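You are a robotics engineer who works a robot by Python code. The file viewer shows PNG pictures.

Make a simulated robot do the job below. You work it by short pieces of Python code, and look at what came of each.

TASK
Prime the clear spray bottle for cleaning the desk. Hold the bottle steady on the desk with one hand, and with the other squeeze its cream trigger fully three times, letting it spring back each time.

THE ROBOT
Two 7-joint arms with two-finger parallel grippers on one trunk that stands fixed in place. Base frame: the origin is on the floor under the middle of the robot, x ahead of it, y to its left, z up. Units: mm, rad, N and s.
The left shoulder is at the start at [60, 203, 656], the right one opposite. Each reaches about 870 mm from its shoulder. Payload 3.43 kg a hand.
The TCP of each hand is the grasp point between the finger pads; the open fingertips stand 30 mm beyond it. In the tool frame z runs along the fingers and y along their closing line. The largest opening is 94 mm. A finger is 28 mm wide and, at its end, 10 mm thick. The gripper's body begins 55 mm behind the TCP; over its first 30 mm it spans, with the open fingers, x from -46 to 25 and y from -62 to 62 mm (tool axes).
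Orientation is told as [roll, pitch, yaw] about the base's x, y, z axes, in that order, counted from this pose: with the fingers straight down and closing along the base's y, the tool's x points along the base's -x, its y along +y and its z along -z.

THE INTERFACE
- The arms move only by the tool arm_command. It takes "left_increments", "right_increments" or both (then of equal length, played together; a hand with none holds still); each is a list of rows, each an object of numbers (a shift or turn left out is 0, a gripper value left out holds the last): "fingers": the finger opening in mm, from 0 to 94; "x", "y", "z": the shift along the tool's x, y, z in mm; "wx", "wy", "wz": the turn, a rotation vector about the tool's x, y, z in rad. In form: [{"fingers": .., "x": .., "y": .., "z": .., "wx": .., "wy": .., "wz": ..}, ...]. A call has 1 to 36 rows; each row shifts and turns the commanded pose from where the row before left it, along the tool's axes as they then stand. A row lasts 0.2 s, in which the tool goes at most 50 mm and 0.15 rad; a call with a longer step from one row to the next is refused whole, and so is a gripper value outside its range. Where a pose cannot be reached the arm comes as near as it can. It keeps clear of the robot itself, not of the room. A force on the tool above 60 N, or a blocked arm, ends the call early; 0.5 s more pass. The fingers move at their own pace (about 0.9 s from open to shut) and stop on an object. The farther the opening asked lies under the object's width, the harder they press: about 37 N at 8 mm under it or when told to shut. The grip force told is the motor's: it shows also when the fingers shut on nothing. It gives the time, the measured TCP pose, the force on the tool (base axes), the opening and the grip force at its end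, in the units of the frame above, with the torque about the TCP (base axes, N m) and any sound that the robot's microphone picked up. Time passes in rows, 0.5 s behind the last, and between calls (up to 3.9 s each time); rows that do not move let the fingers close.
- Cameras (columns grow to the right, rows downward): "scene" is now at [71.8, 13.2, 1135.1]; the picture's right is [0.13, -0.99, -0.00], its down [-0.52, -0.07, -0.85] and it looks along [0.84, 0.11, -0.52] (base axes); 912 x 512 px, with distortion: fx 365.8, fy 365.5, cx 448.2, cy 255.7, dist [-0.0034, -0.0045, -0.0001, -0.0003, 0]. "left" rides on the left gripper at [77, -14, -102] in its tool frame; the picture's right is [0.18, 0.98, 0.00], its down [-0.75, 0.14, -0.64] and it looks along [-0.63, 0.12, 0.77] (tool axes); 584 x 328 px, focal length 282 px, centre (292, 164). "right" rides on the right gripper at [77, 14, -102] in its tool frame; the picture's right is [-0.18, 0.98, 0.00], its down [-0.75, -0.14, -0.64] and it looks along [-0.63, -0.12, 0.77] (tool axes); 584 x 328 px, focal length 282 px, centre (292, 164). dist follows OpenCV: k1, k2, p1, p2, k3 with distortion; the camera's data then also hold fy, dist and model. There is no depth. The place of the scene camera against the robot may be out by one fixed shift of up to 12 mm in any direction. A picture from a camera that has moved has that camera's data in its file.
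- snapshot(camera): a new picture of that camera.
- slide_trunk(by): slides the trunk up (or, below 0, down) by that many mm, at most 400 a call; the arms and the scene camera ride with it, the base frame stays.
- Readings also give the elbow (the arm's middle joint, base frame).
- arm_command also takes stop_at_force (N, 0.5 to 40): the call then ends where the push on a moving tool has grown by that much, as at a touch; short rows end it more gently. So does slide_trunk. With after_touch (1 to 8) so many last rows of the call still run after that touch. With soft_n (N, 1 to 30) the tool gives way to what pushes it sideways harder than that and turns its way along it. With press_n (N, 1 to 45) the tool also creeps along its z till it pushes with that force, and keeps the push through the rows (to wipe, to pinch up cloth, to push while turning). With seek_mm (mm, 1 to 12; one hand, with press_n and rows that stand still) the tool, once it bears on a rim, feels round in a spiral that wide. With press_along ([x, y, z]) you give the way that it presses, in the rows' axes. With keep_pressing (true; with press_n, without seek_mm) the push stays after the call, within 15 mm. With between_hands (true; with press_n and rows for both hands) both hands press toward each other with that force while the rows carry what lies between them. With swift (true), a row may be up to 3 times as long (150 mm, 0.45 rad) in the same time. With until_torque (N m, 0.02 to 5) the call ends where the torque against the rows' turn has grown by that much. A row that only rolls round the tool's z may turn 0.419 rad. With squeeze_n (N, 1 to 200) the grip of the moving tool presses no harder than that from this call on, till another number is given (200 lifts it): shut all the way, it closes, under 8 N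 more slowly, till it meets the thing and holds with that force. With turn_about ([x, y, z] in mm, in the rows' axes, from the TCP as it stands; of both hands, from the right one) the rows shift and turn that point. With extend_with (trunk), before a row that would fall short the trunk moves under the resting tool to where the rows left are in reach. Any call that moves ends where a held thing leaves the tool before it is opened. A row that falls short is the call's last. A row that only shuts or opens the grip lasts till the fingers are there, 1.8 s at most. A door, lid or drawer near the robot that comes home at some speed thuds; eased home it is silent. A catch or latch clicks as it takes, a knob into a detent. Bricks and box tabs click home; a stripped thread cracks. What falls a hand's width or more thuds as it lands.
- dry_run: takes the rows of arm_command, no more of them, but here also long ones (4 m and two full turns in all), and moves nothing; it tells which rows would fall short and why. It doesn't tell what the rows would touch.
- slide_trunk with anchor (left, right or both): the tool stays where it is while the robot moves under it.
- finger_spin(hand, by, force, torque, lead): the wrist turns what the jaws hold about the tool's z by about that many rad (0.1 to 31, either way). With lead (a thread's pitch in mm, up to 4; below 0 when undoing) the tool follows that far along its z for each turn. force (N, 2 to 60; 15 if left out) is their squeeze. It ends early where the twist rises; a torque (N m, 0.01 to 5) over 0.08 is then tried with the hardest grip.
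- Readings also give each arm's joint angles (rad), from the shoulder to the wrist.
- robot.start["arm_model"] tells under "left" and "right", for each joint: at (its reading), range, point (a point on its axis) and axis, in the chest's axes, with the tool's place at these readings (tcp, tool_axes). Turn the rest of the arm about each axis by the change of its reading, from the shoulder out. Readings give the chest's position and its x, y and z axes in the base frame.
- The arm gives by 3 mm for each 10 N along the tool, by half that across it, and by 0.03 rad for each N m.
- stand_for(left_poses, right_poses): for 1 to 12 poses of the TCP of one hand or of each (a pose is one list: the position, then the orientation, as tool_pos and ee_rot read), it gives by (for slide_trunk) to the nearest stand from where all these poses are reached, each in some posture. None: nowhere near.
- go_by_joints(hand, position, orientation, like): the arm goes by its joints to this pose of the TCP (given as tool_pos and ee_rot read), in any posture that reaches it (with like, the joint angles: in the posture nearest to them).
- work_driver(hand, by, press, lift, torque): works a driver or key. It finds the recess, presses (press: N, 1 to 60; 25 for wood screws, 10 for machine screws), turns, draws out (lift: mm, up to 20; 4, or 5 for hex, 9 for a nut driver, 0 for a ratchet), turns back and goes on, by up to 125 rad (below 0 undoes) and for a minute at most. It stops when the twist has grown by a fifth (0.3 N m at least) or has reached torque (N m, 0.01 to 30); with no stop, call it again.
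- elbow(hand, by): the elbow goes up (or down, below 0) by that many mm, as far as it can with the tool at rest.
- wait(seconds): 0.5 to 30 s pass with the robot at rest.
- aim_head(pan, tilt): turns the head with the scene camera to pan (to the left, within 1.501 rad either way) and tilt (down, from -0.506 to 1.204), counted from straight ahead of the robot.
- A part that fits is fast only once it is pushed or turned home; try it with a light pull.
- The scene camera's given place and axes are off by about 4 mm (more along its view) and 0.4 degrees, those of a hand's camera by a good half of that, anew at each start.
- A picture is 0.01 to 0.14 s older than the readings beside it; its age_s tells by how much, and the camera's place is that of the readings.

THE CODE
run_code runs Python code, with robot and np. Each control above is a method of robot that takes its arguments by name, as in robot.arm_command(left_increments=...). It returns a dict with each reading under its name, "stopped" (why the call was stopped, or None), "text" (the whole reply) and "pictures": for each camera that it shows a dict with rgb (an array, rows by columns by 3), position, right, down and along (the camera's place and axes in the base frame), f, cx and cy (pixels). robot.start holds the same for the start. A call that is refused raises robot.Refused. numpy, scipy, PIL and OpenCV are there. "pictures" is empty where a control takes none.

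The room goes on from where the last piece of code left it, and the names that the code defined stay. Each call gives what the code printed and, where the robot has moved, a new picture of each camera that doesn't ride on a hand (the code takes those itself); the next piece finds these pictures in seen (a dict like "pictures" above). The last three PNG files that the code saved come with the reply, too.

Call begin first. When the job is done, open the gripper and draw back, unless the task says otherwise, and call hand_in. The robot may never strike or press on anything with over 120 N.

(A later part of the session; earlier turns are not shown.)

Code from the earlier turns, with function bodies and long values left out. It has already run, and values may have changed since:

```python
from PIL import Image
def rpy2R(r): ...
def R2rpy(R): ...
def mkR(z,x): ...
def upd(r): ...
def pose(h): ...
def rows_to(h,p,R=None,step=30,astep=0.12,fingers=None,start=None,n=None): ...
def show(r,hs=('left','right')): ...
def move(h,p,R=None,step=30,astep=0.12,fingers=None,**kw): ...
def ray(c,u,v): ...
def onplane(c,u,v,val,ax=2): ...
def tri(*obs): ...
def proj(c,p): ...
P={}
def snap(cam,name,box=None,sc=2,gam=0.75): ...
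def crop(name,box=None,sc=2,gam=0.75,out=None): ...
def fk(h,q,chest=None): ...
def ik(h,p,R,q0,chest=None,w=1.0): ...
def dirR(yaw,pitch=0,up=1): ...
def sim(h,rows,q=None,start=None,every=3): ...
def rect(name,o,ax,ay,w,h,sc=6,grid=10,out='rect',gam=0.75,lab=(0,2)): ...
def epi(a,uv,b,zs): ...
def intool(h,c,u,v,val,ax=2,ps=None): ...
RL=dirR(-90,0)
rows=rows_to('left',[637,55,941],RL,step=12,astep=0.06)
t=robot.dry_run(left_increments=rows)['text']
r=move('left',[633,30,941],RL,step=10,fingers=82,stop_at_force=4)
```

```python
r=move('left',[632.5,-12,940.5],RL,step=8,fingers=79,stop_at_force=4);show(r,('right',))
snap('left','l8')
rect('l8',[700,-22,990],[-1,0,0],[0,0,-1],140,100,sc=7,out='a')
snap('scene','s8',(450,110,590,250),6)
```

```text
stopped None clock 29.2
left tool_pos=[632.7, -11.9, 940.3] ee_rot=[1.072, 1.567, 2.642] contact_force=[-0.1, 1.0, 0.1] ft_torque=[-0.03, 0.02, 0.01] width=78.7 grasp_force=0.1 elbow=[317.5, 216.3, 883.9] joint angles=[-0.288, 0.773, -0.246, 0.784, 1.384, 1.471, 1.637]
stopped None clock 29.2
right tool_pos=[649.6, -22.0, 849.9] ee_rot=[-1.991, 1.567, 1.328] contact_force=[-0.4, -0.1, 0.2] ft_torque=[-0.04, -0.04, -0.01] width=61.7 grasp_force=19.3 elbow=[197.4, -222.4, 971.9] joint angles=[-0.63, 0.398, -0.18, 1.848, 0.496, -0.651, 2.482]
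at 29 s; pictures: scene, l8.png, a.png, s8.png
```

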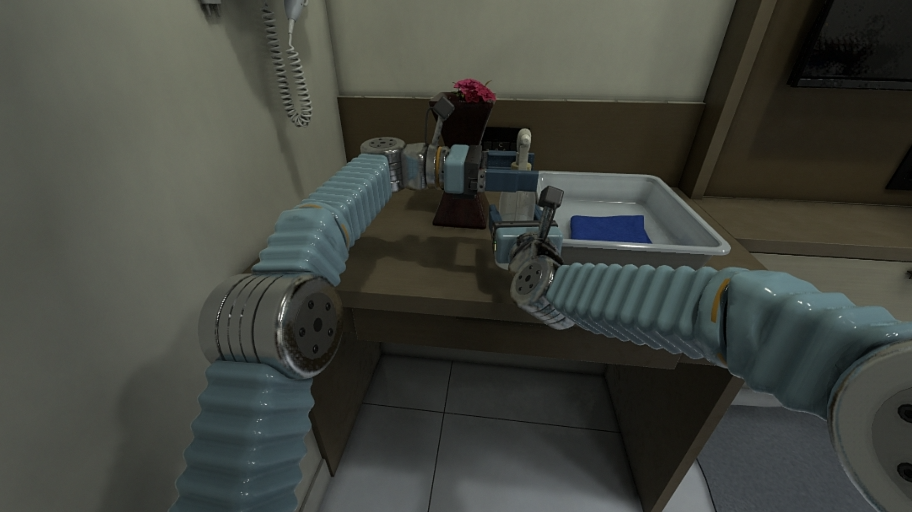

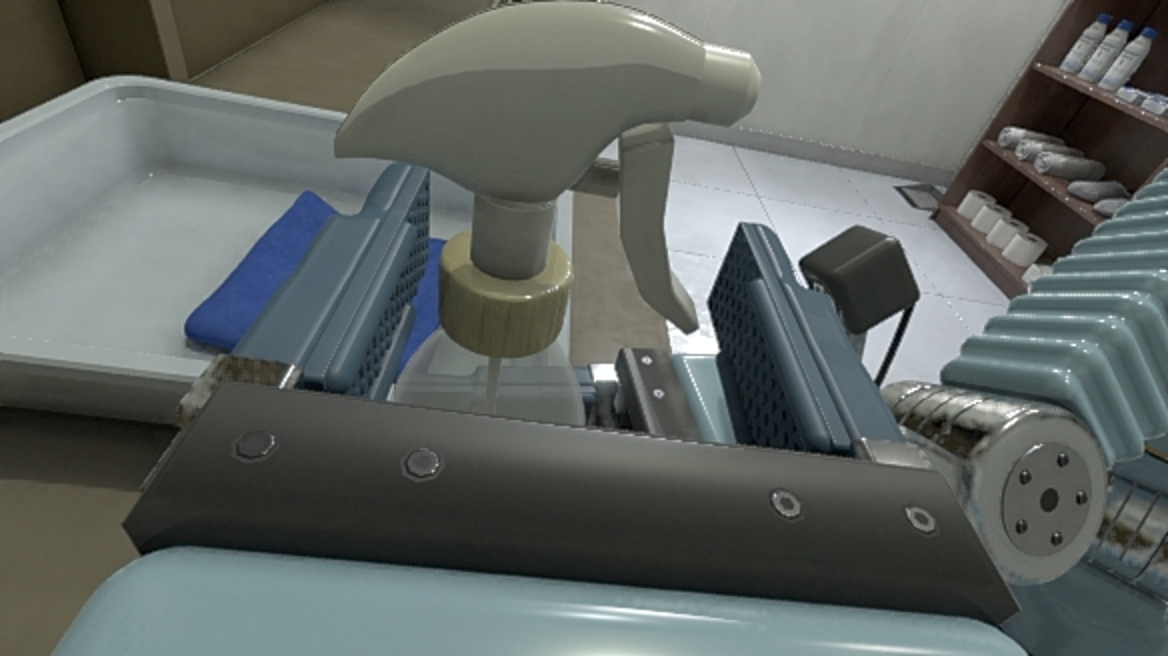

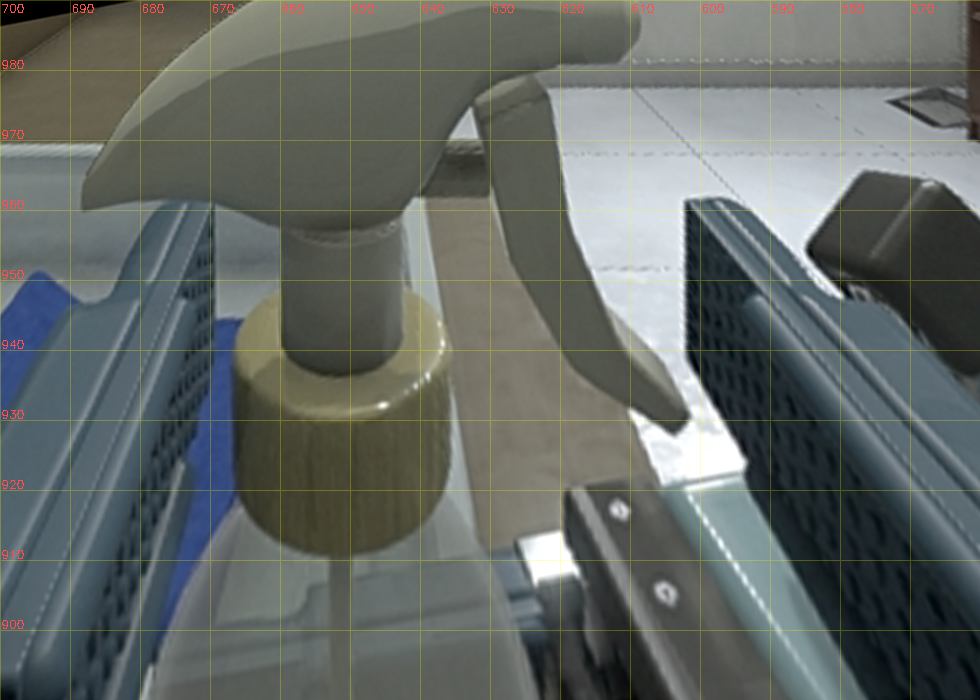

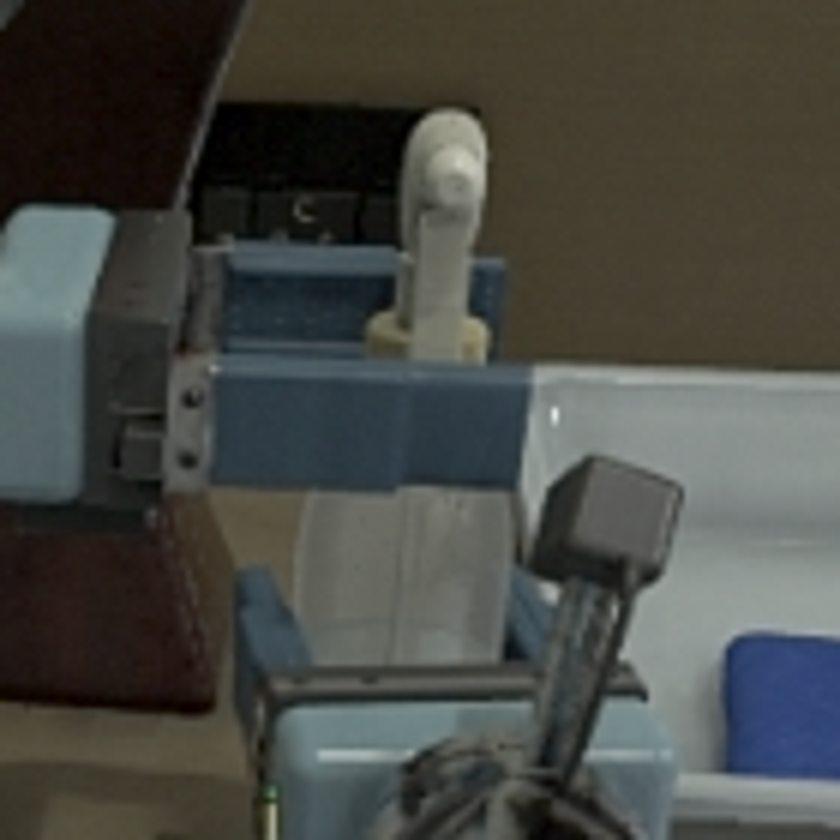

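```python
def F(r):
    for h in('left','right'):print(' ',h,r[h+'_tool_pos'],'F',r.get(h+'_mean force',r[h+'_contact_force']),'T',r[h+'_ft_torque'],'w',r[h+'_width'],'g',r[h+'_grasp_force'])
    extra=[l for l in r['text'].split('\n') if not l.startswith(('left_','right_','chest','head','trunk','right joints','left joints'))]
    print(' ',extra,r['stopped'])
r=upd(robot.arm_command(left_increments=[{'z':3,'y':-0.3,'fingers':72},{'fingers':67},{},{},{}],squeeze_n=200));F(r)
snap('left','l9')
rect('l9',[700,-22,990],[-1,0,0],[0,0,-1],140,100,sc=7,out='a')
```

```text
left [632.8, -14.6, 938.9] F [-0.16, -0.02, -0.31] T [0.01, 0.01, 0.01] w 67.8 g 0.0
  right [649.6, -22.0, 849.9] F [0.03, 0.14, -0.11] T [-0.02, -0.02, -0.01] w 61.7 g 19.0
  ['clock: 30.3'] None
at 30 s; pictures: scene, l9.png, a.png
```

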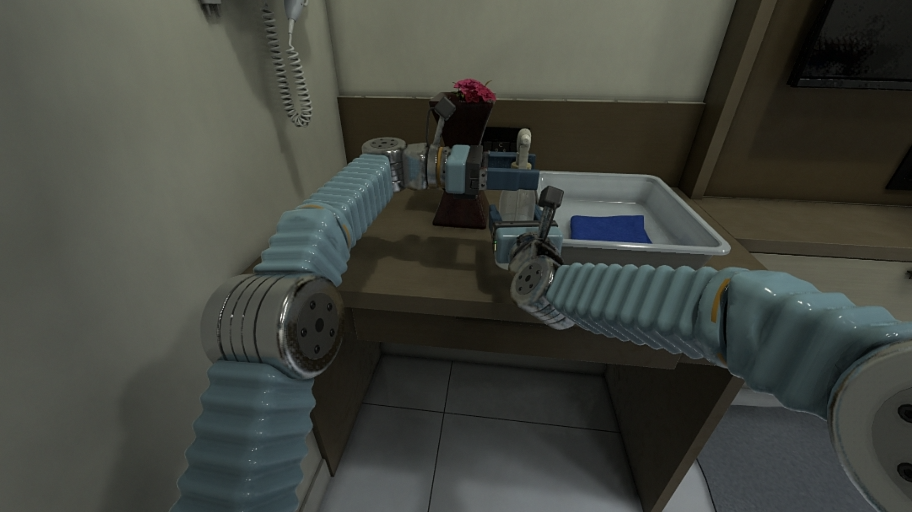

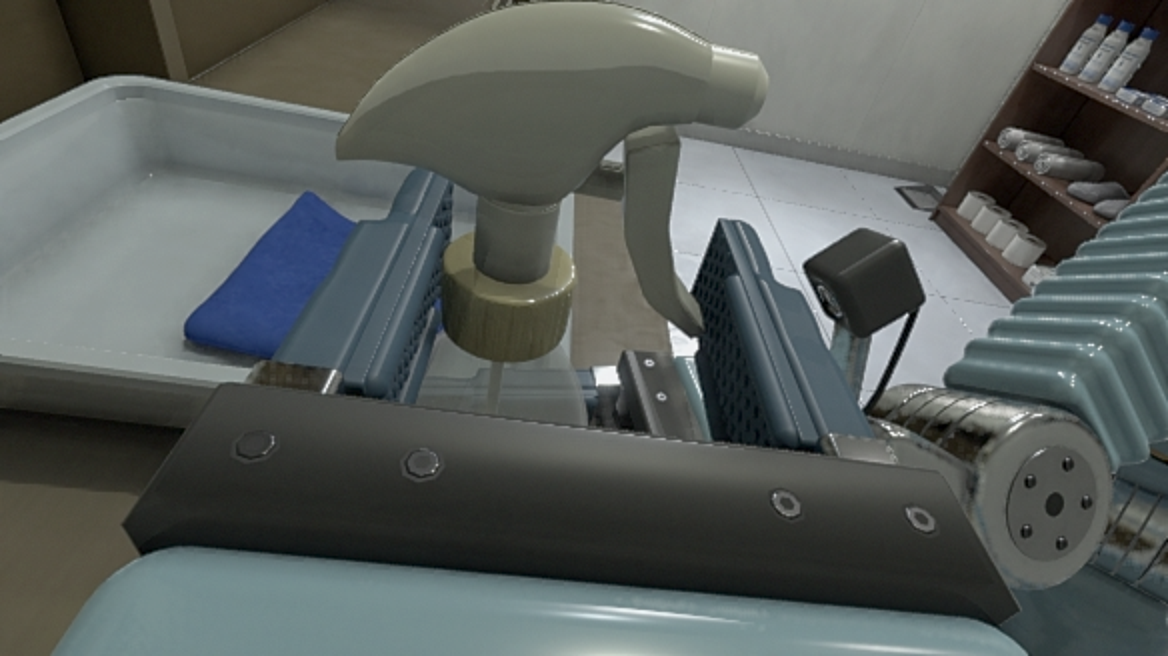

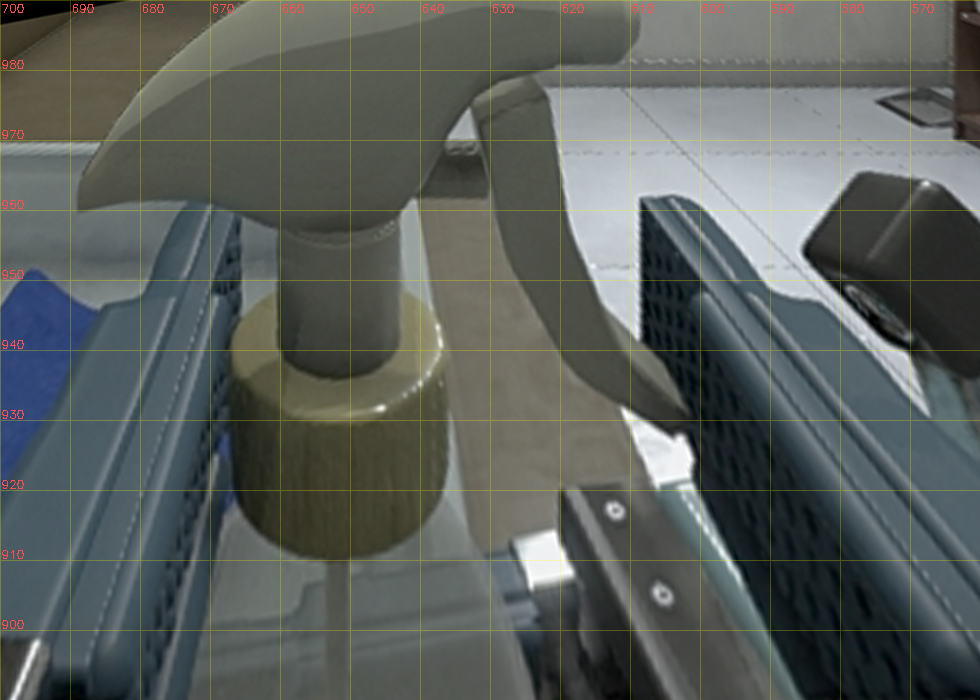

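```python
log=[]
def stepL(w,dx,hold=2):
    r=upd(robot.arm_command(left_increments=[{'fingers':w,'y':-dx}]+[{}]*hold));print('cmd',w);F(r);return r
r=stepL(62,1.2)
r=stepL(56,2.8)
snap('left','l10')
rect('l10',[700,-22,990],[-1,0,0],[0,0,-1],140,100,sc=7,out='a')
```

```text
cmd 62
  left [633.8, -15.4, 939.2] F [1.16, 0.95, -0.01] T [0.01, -0.16, -0.02] w 62.4 g 5.8
  right [649.3, -22.2, 849.9] F [-1.01, -1.03, -0.04] T [0.02, 0.09, -0.01] w 61.7 g 19.3
  ['clock: 31.0'] None
cmd 56
  left [638.1, -17.2, 939.6] F [0.04, 0.82, 0.89] T [-0.03, -0.05, -0.03] w 57.0 g 5.6
  right [649.5, -22.1, 850.0] F [-0.5, -0.94, 0.32] T [0.06, 0.06, 0.03] w 61.7 g 19.3
  ['clock: 32.2', 'heard: click'] None
at 32 s; pictures: scene, l10.png, a.png
```

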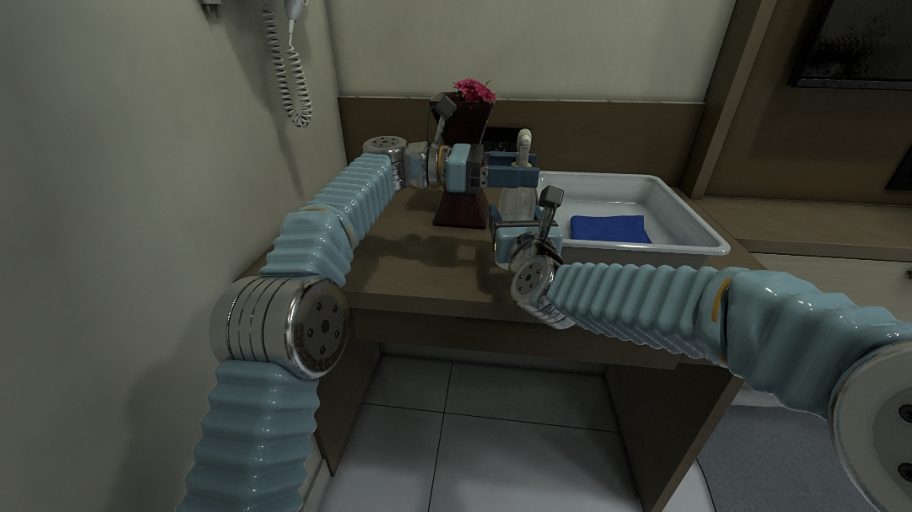

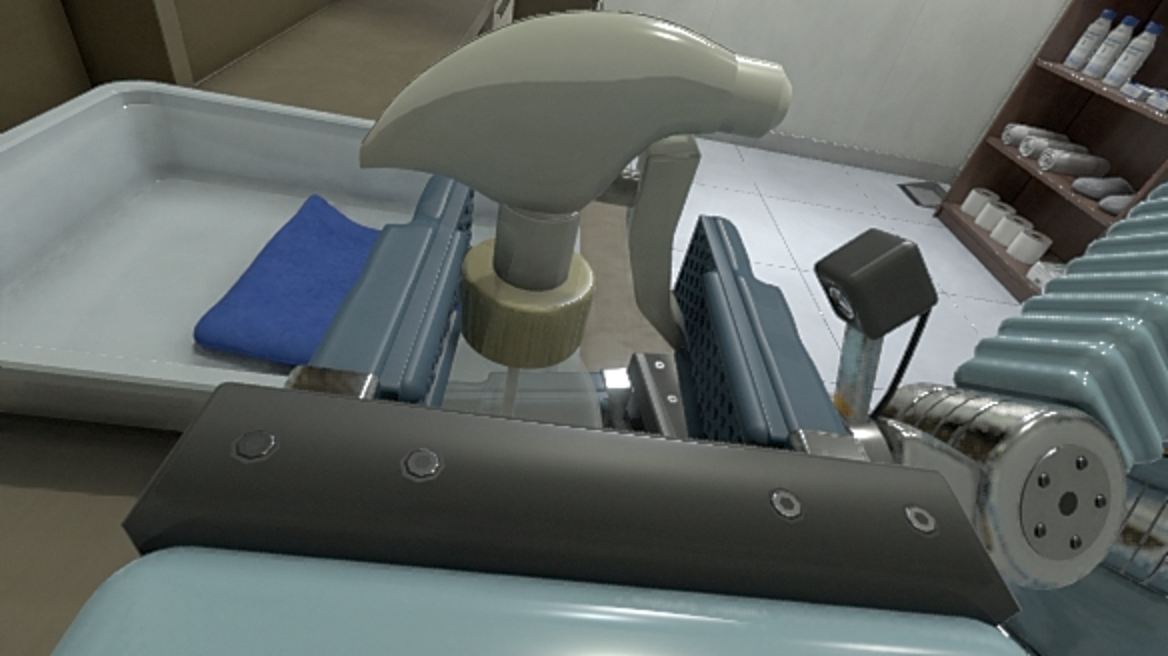

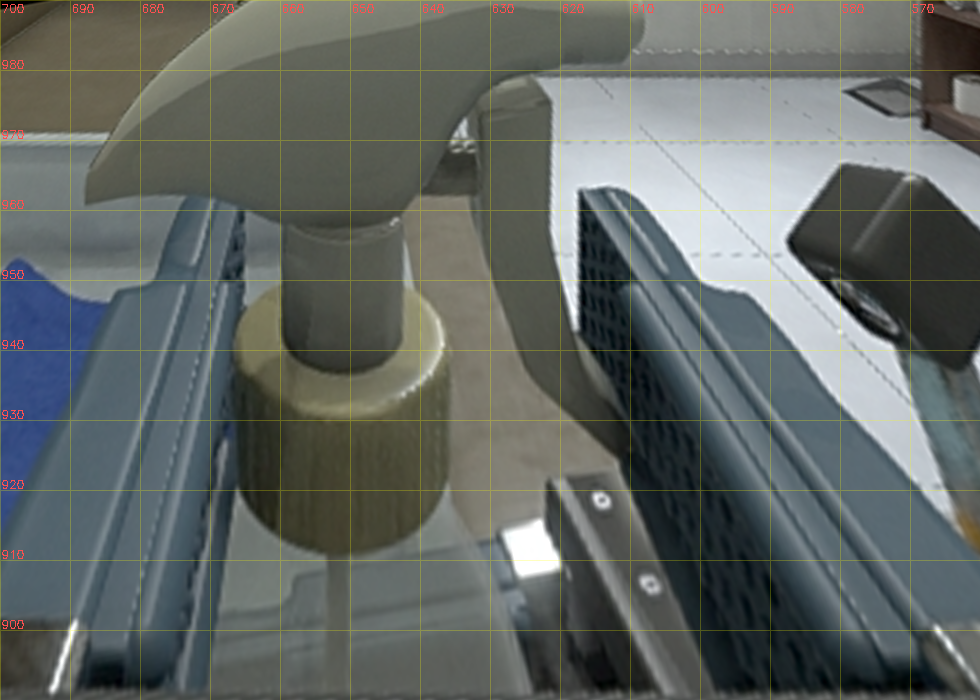

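```python
for w in (52,48,44):
    r=stepL(w,1.8 if w==52 else 2.0,hold=2)
    if r['left_width']-w>2.6 or r['left_grasp_force']>13: break
snap('left','l11')
rect('l11',[700,-22,990],[-1,0,0],[0,0,-1],140,100,sc=7,out='a')
```

```text
cmd 52
  left [637.9, -15.6, 938.7] F [0.67, -0.06, 0.22] T [0.02, -0.09, 0.0] w 53.3 g 7.5
  right [649.1, -21.9, 850.0] F [-1.35, -0.04, 0.02] T [0.02, 0.14, -0.02] w 61.7 g 19.5
  ['clock: 32.9'] None
cmd 48
  left [641.3, -15.9, 938.6] F [1.01, 0.26, -0.21] T [0.06, -0.24, 0.03] w 50.1 g 10.4
  right [649.3, -22.1, 849.9] F [-1.55, -0.07, -0.13] T [0.02, 0.19, -0.01] w 61.7 g 19.3
  ['clock: 33.6'] None
cmd 44
  left [642.8, -15.3, 939.1] F [-0.91, 0.66, 0.44] T [-0.04, -0.1, 0.03] w 48.1 g 18.4
  right [650.0, -22.2, 850.2] F [0.45, -0.81, 0.32] T [0.01, 0.18, -0.03] w 61.7 g 19.3
  ['clock: 34.3'] None
at 34 s; pictures: scene, l11.png, a.png
```

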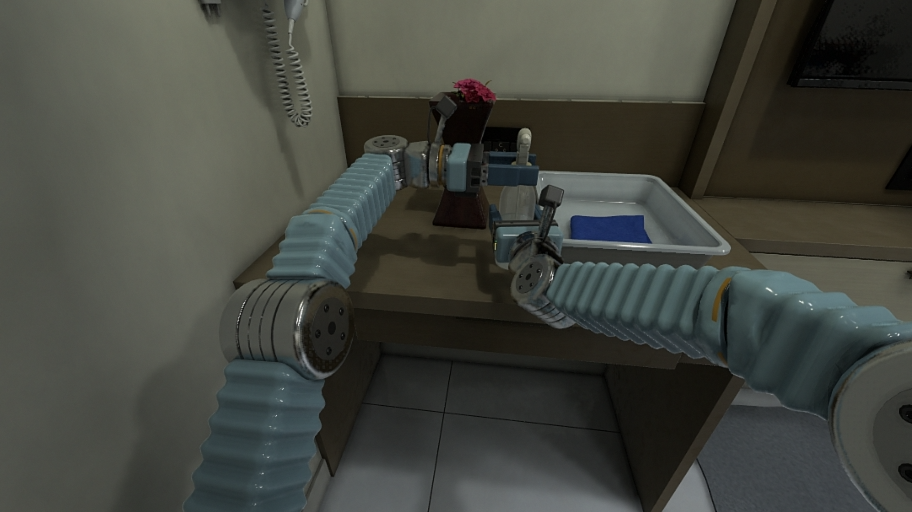

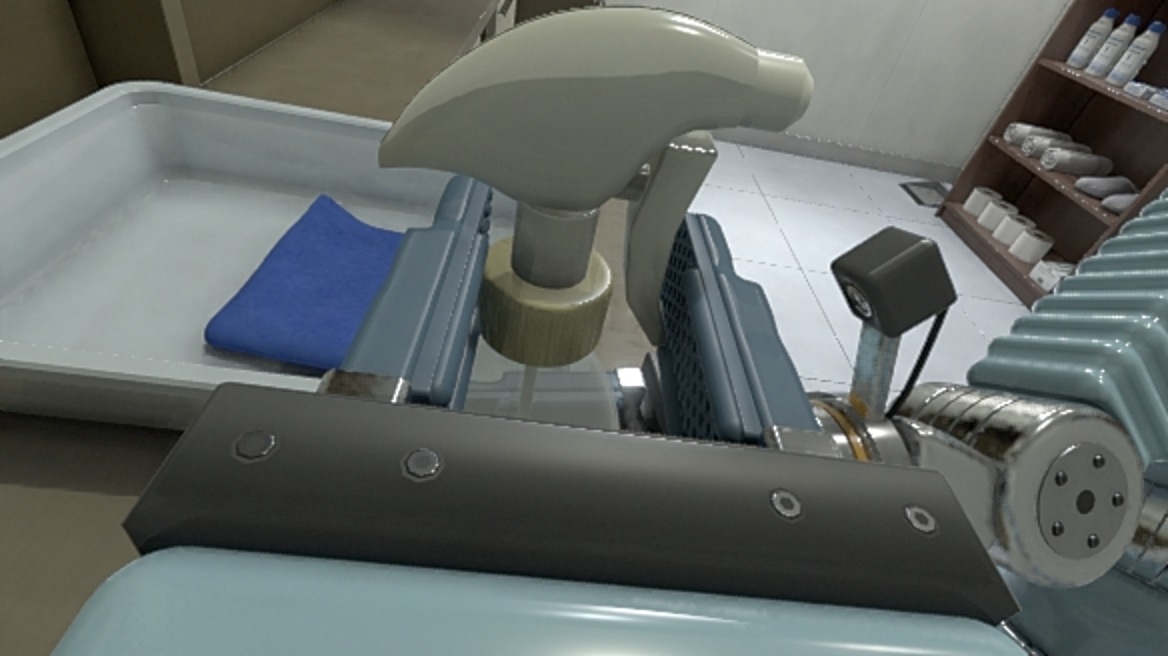

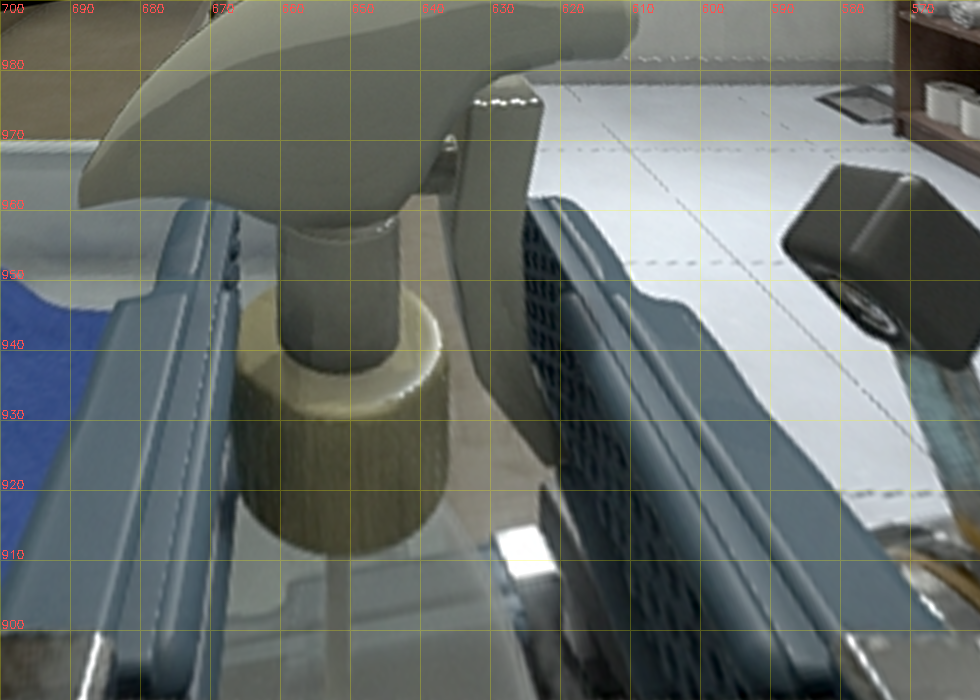

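```python
r=stepL(40.5,0.0,hold=3)
snap('left','l12')
rect('l12',[700,-22,990],[-1,0,0],[0,0,-1],140,100,sc=7,out='a')
```

```text
cmd 40.5
  left [643.2, -15.4, 939.0] F [-0.9, 0.28, 0.06] T [0.03, -0.11, -0.02] w 47.8 g 35.5
  right [651.1, -21.4, 850.0] F [0.88, -0.1, 0.76] T [-0.01, 0.14, 0.0] w 61.6 g 22.0
  ['clock: 35.5'] None
at 36 s; pictures: scene, l12.png, a.png
```

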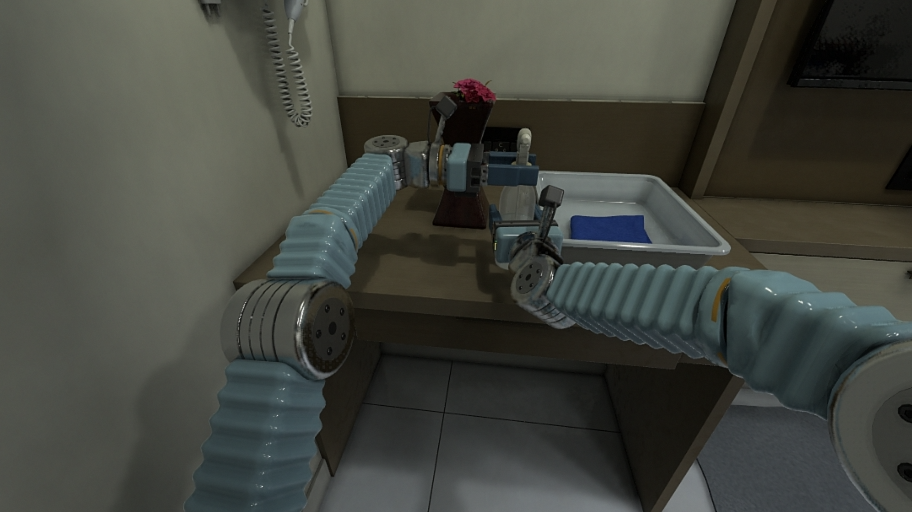

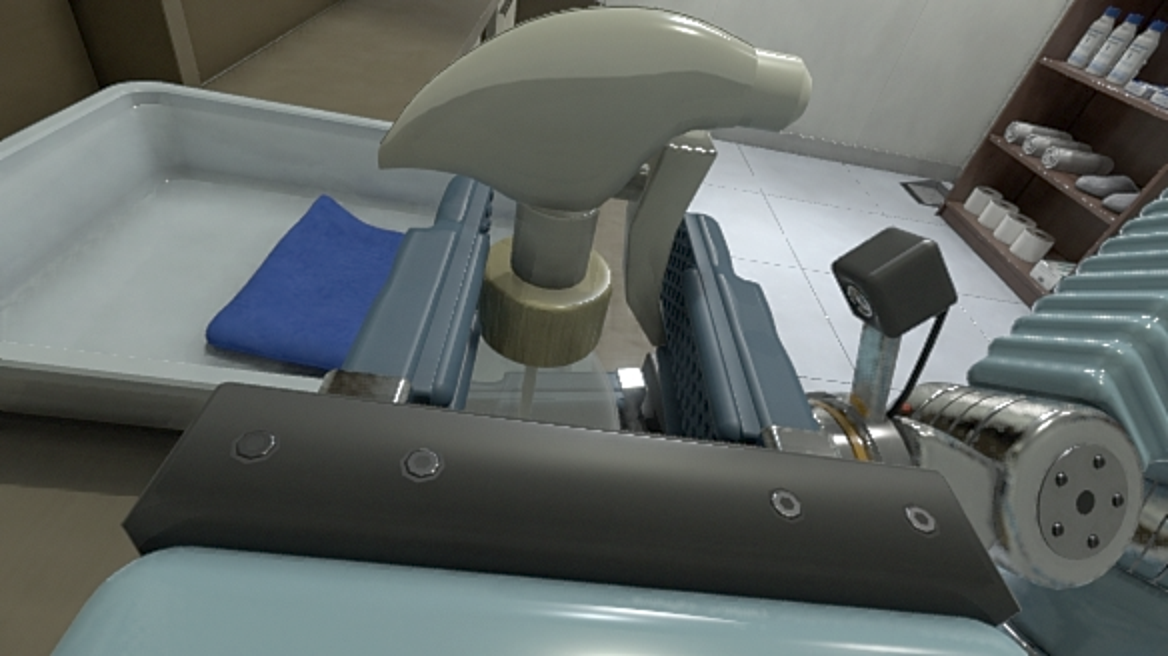

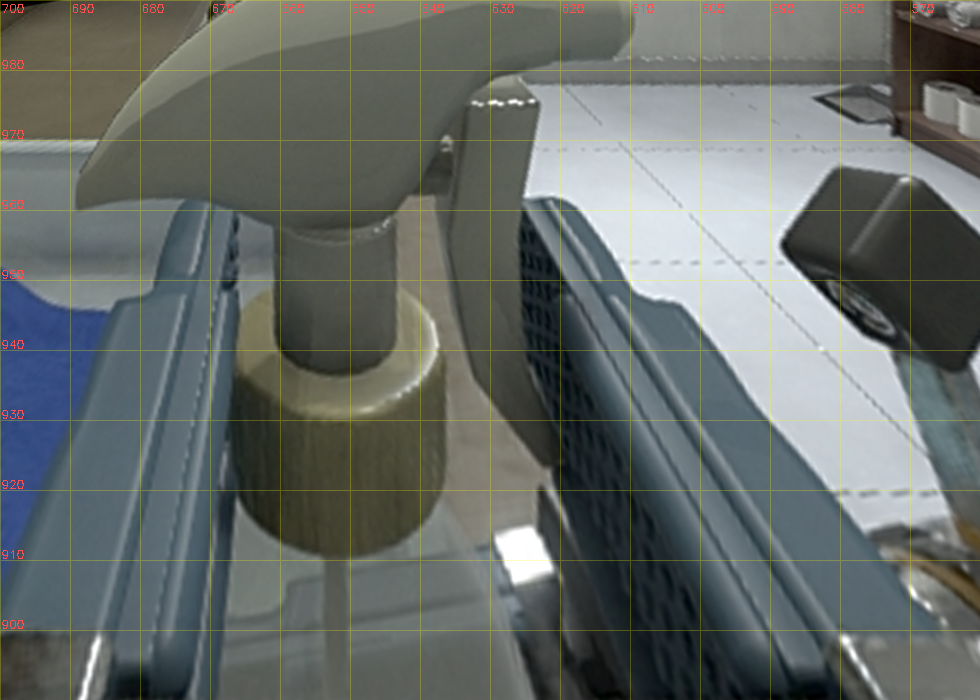

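```python
REL=[{'fingers':47,'y':0.6},{'fingers':51,'y':1.6},{'fingers':55,'y':2},{'fingers':59,'y':2},{'fingers':63,'y':2},{'fingers':67,'y':1.2},{'fingers':72},{},{},{}]
r=upd(robot.arm_command(left_increments=REL));F(r)
snap('left','l13')
rect('l13',[700,-22,990],[-1,0,0],[0,0,-1],140,100,sc=7,out='a')
```

```text
left [633.9, -16.9, 939.5] F [0.16, 0.04, -0.03] T [-0.02, 0.0, 0.0] w 72.1 g 0.1
  right [650.5, -21.2, 849.3] F [-0.74, 0.92, 2.54] T [0.0, -0.07, 0.01] w 61.5 g 22.0
  ['clock: 37.7'] None
at 38 s; pictures: scene, l13.png, a.png
```

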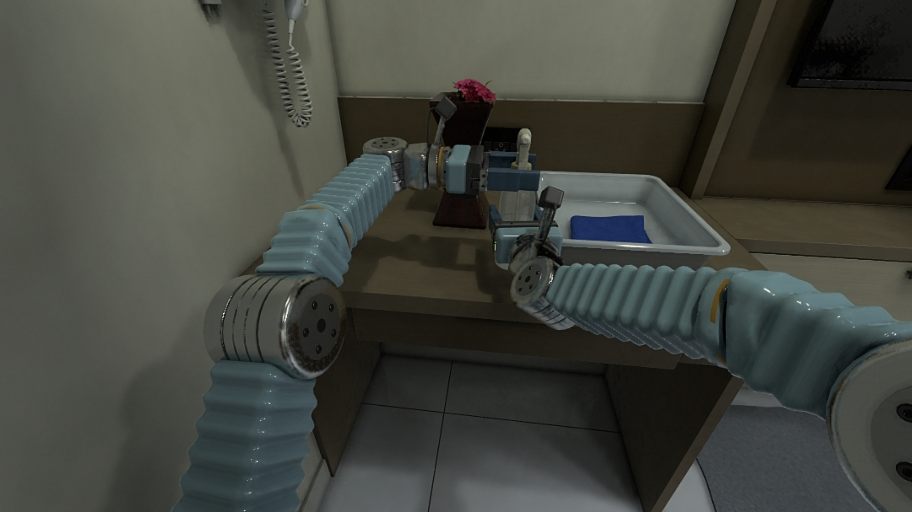

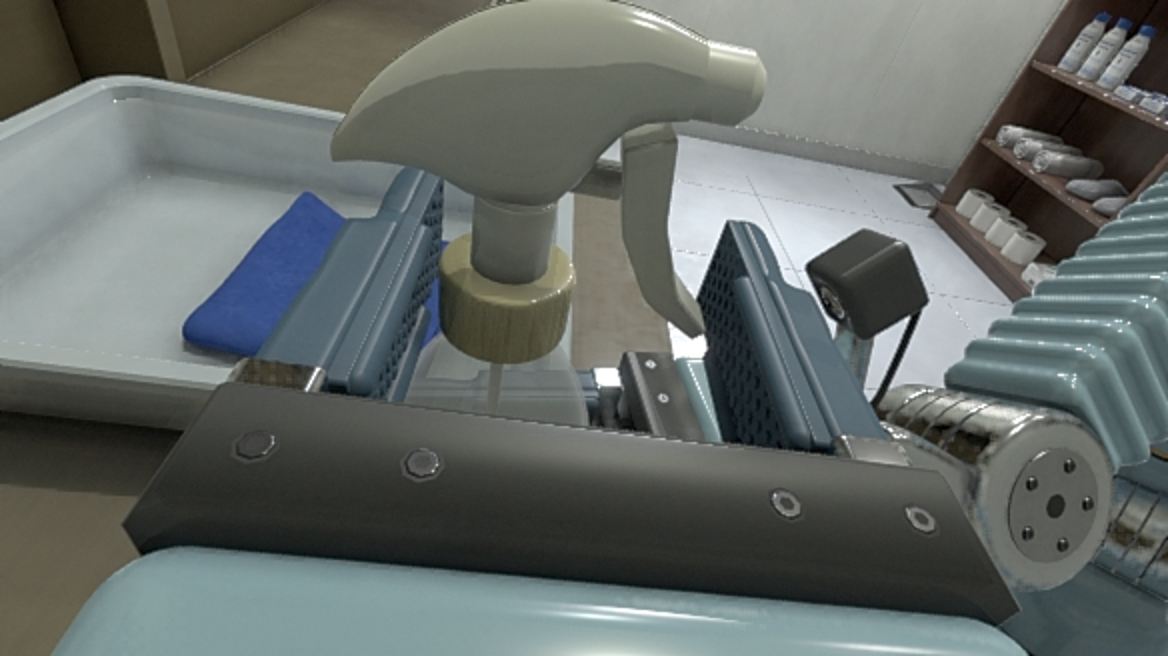

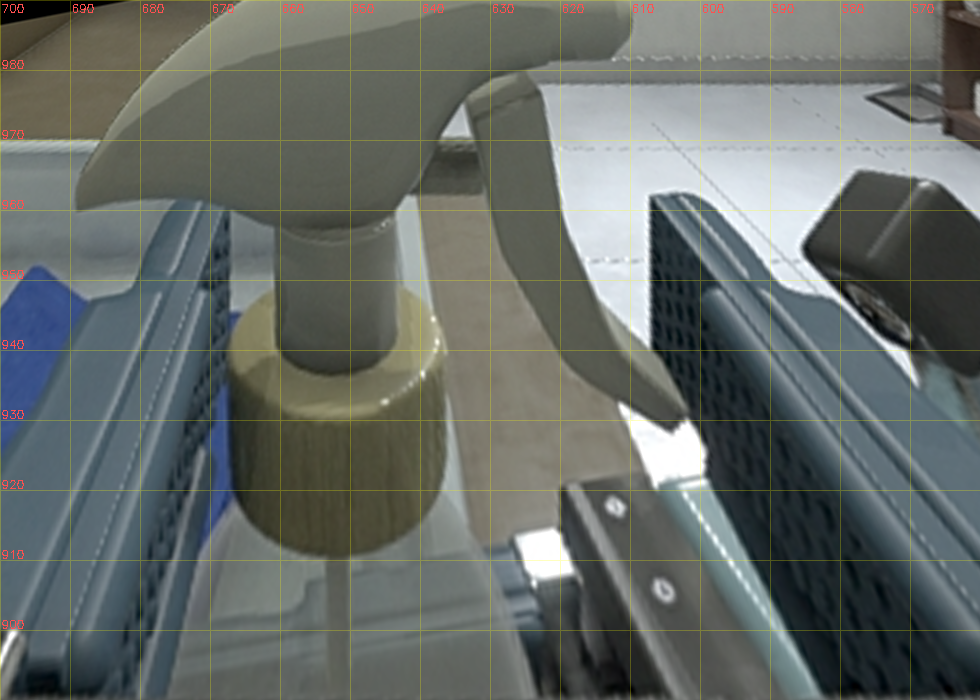

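```python
SQ=[{'fingers':67},{'fingers':63,'y':-1.2},{'fingers':59,'y':-2},{'fingers':55,'y':-2},{'fingers':51,'y':-2},{'fingers':47,'y':-1.6},{'fingers':42,'y':-0.6},{},{},{}]
r=upd(robot.arm_command(left_increments=SQ));F(r)
snap('left','l14')
rect('l14',[700,-22,990],[-1,0,0],[0,0,-1],140,100,sc=7,out='a')
```

```text
left [642.9, -15.2, 938.6] F [-0.69, -0.3, 0.08] T [-0.02, -0.27, 0.0] w 48.4 g 22.1
  right [651.0, -21.3, 849.2] F [0.8, 0.93, 3.46] T [0.0, 0.22, 0.03] w 61.5 g 21.5
  ['clock: 40.4', 'heard: click'] None
at 40 s; pictures: scene, l14.png, a.png
```

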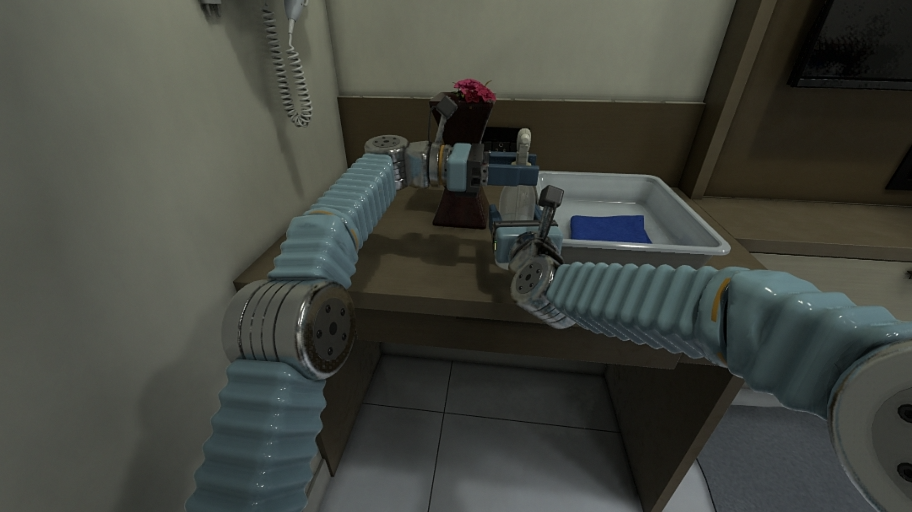

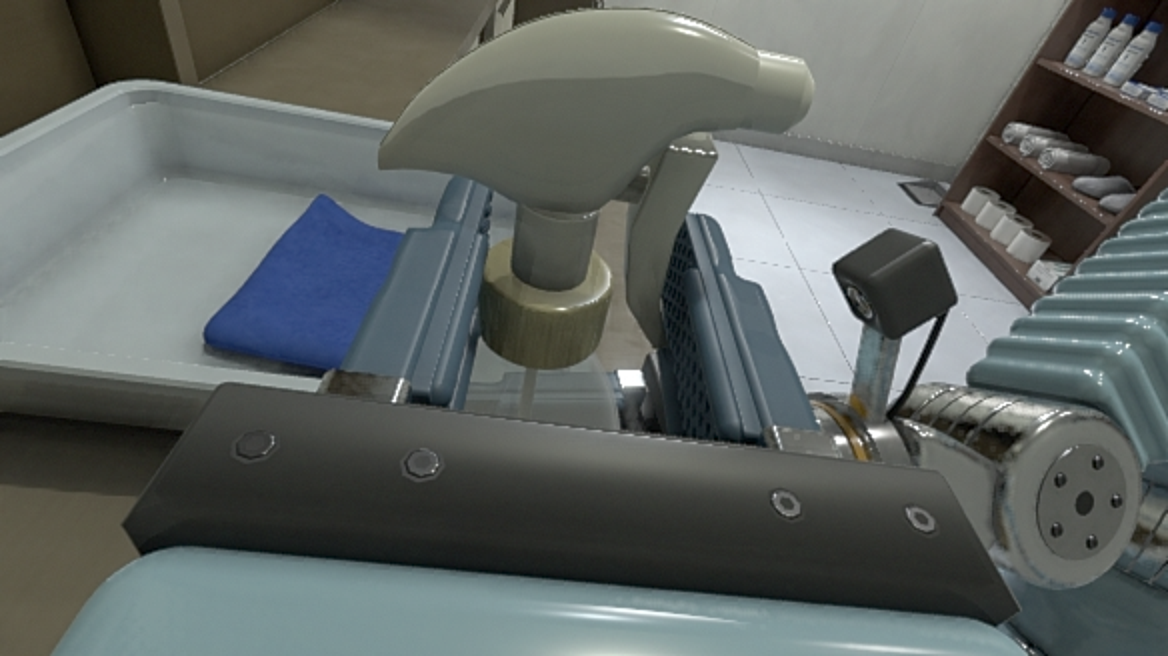

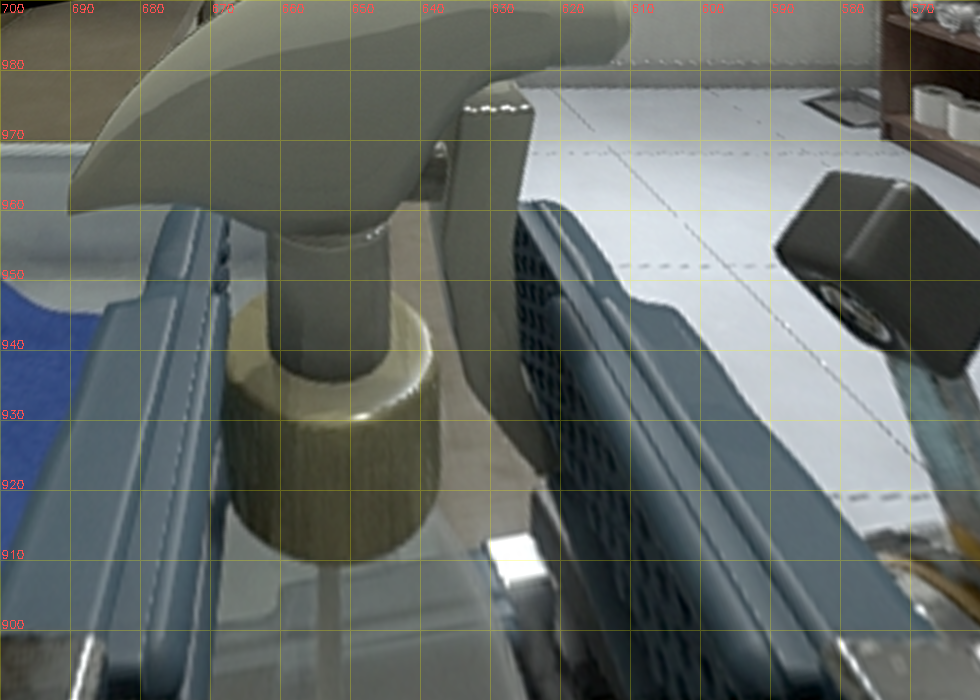

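```python
r=upd(robot.wait(seconds=0.6));F(r)
r=upd(robot.arm_command(left_increments=REL));F(r)
snap('left','l15')
```

```text
left [643.0, -15.2, 938.6] F [-0.42, -0.48, 0.09] T [0.03, -0.26, 0.01] w 48.4 g 22.3
  right [651.0, -21.3, 849.2] F [0.72, 1.38, 3.57] T [-0.02, 0.24, 0.0] w 61.5 g 22.0
  ['clock: 41.0'] None
  left [632.6, -16.6, 939.0] F [-0.4, 0.05, 0.14] T [0.02, 0.02, -0.02] w 71.7 g 0.0
  right [650.7, -21.4, 849.2] F [0.16, 0.27, 2.31] T [-0.03, -0.11, -0.01] w 61.5 g 21.2
  ['clock: 43.4'] None
at 43 s; pictures: scene, l15.png
```

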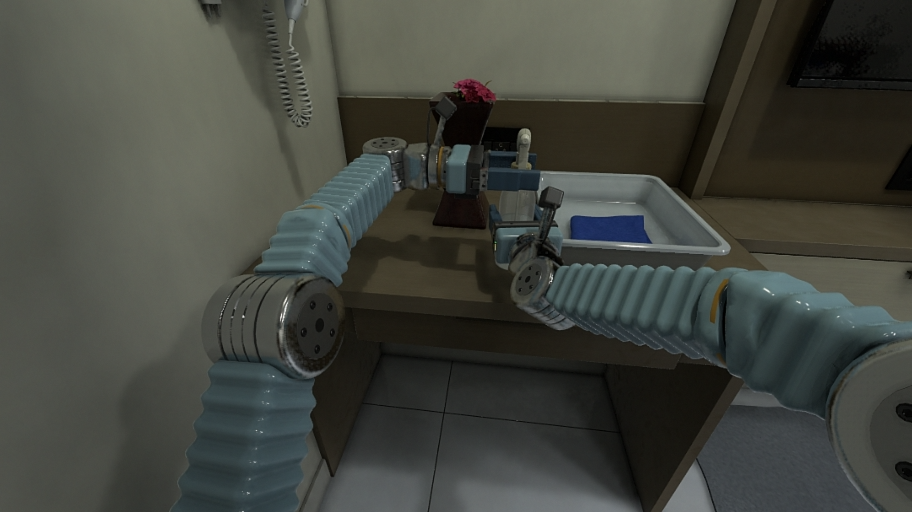

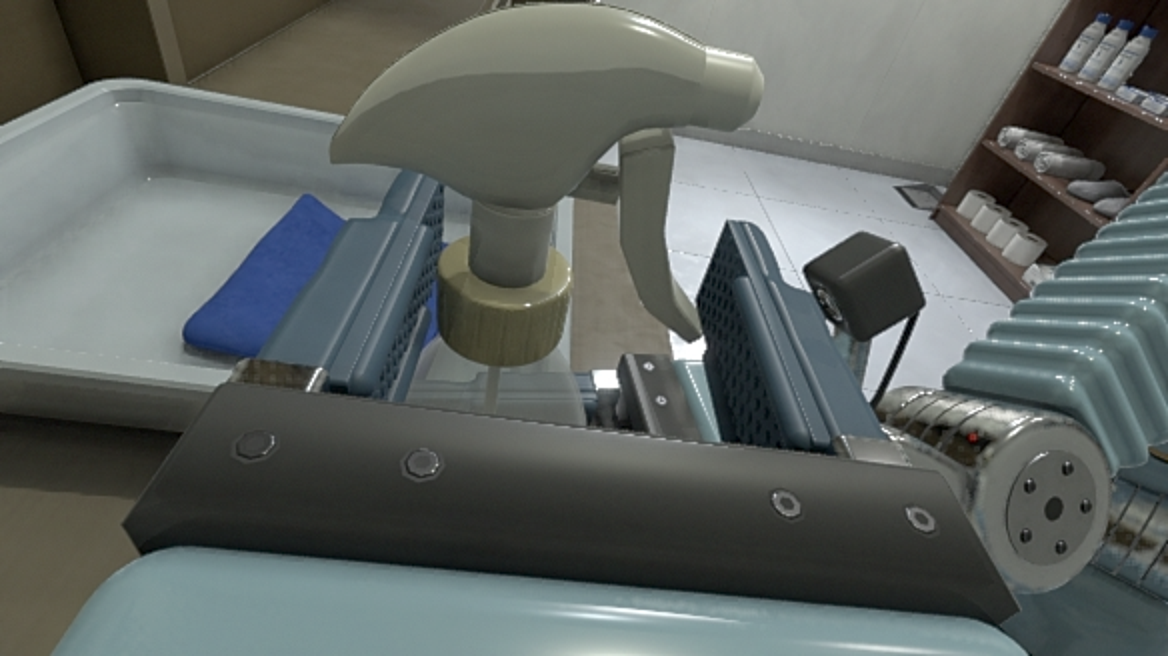

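```python
SQ[6]['fingers']=41
r=upd(robot.arm_command(left_increments=SQ));F(r)
snap('left','l16')
ims=[]
for n in ('l12','l14','l16'):
    ims.append(Image.fromarray((255*(P[n]['rgb']/255.)**.75).astype(np.uint8)).crop((230,50,380,200)).resize((450,450),Image.BICUBIC))
W=Image.new('RGB',(1350,450));[W.paste(im,(450*i,0)) for i,im in enumerate(ims)];W.save('cmp.png')
```

```text
left [643.0, -15.7, 938.1] F [-0.12, -0.85, -0.07] T [0.04, -0.22, -0.02] w 47.8 g 32.4
  right [650.7, -21.0, 849.2] F [0.48, 1.43, 3.52] T [-0.03, 0.15, 0.06] w 61.6 g 21.6
  ['clock: 46.4', 'heard: click'] None
at 46 s; pictures: scene, l16.png, cmp.png
```

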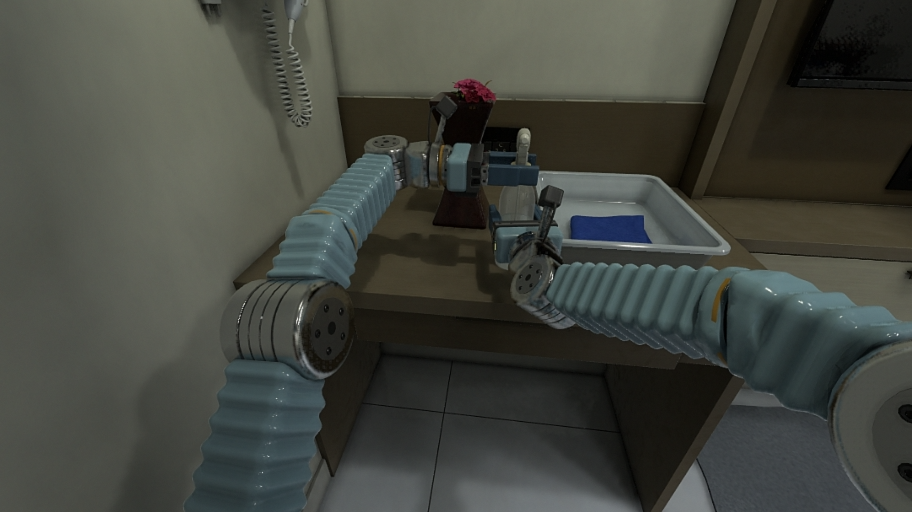

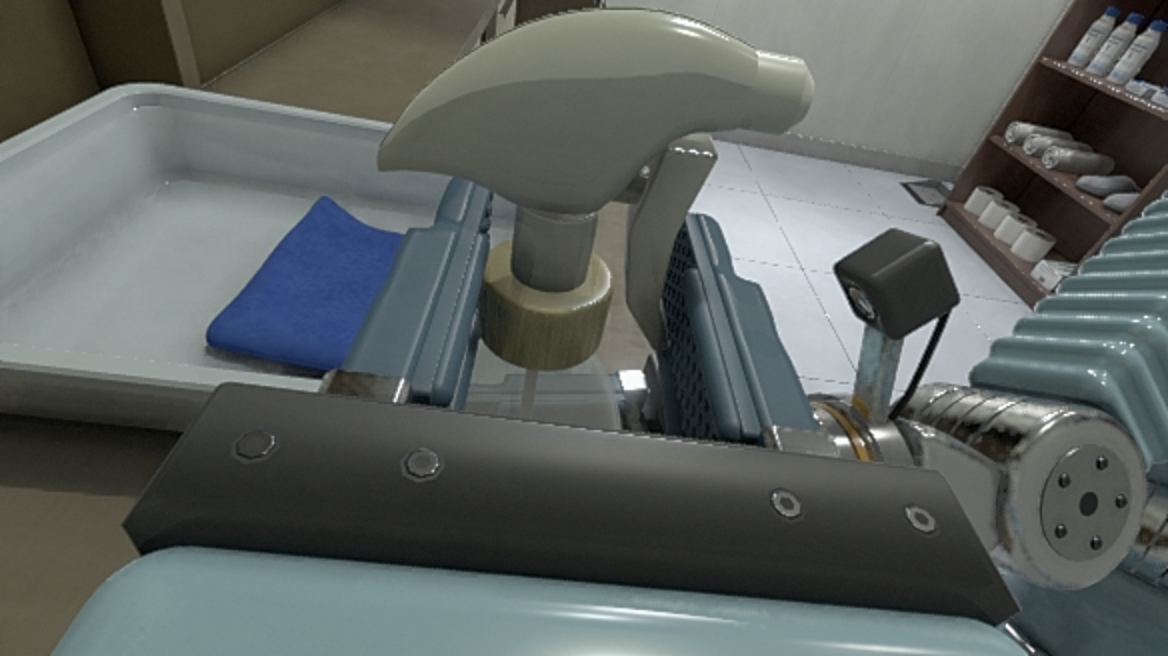

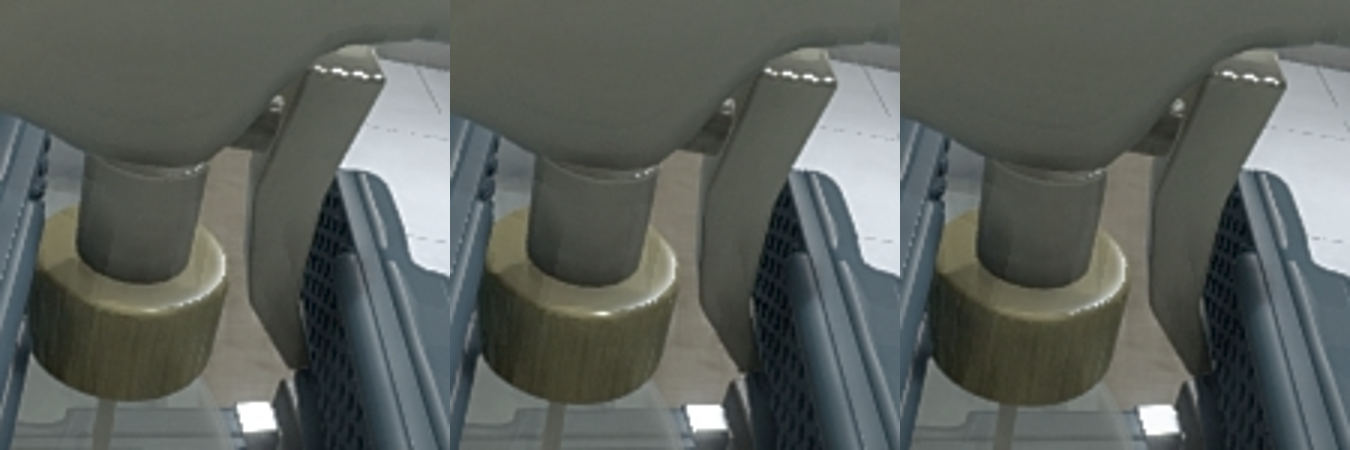

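```python
r=upd(robot.arm_command(left_increments=REL+[{'fingers':78},{}]));F(r)
snap('left','l17')
if r['left_width']>76 and abs(r['left_mean force'][0])<1.5:
    r=upd(robot.arm_command(left_increments=[{'z':-10}]*7,stop_at_force=5));F(r)
    snap('left','l18')
```

```text
left [633.6, -15.3, 940.4] F [0.11, -0.09, 0.09] T [-0.01, 0.01, 0.02] w 78.0 g 0.0
  right [650.6, -21.0, 849.2] F [-0.82, 0.06, 2.91] T [0.03, -0.07, 0.02] w 61.6 g 21.2
  ['clock: 49.4'] None
  left [633.3, 55.5, 938.5] F [0.5, 0.3, -0.1] T [-0.02, -0.01, 0.0] w 78.0 g 0.0
  right [650.6, -20.9, 849.2] F [-1.4, 0.2, 1.2] T [0.03, -0.03, 0.04] w 61.6 g 21.1
  ['clock: 52.6'] None
at 53 s; pictures: scene, l17.png, l18.png
```

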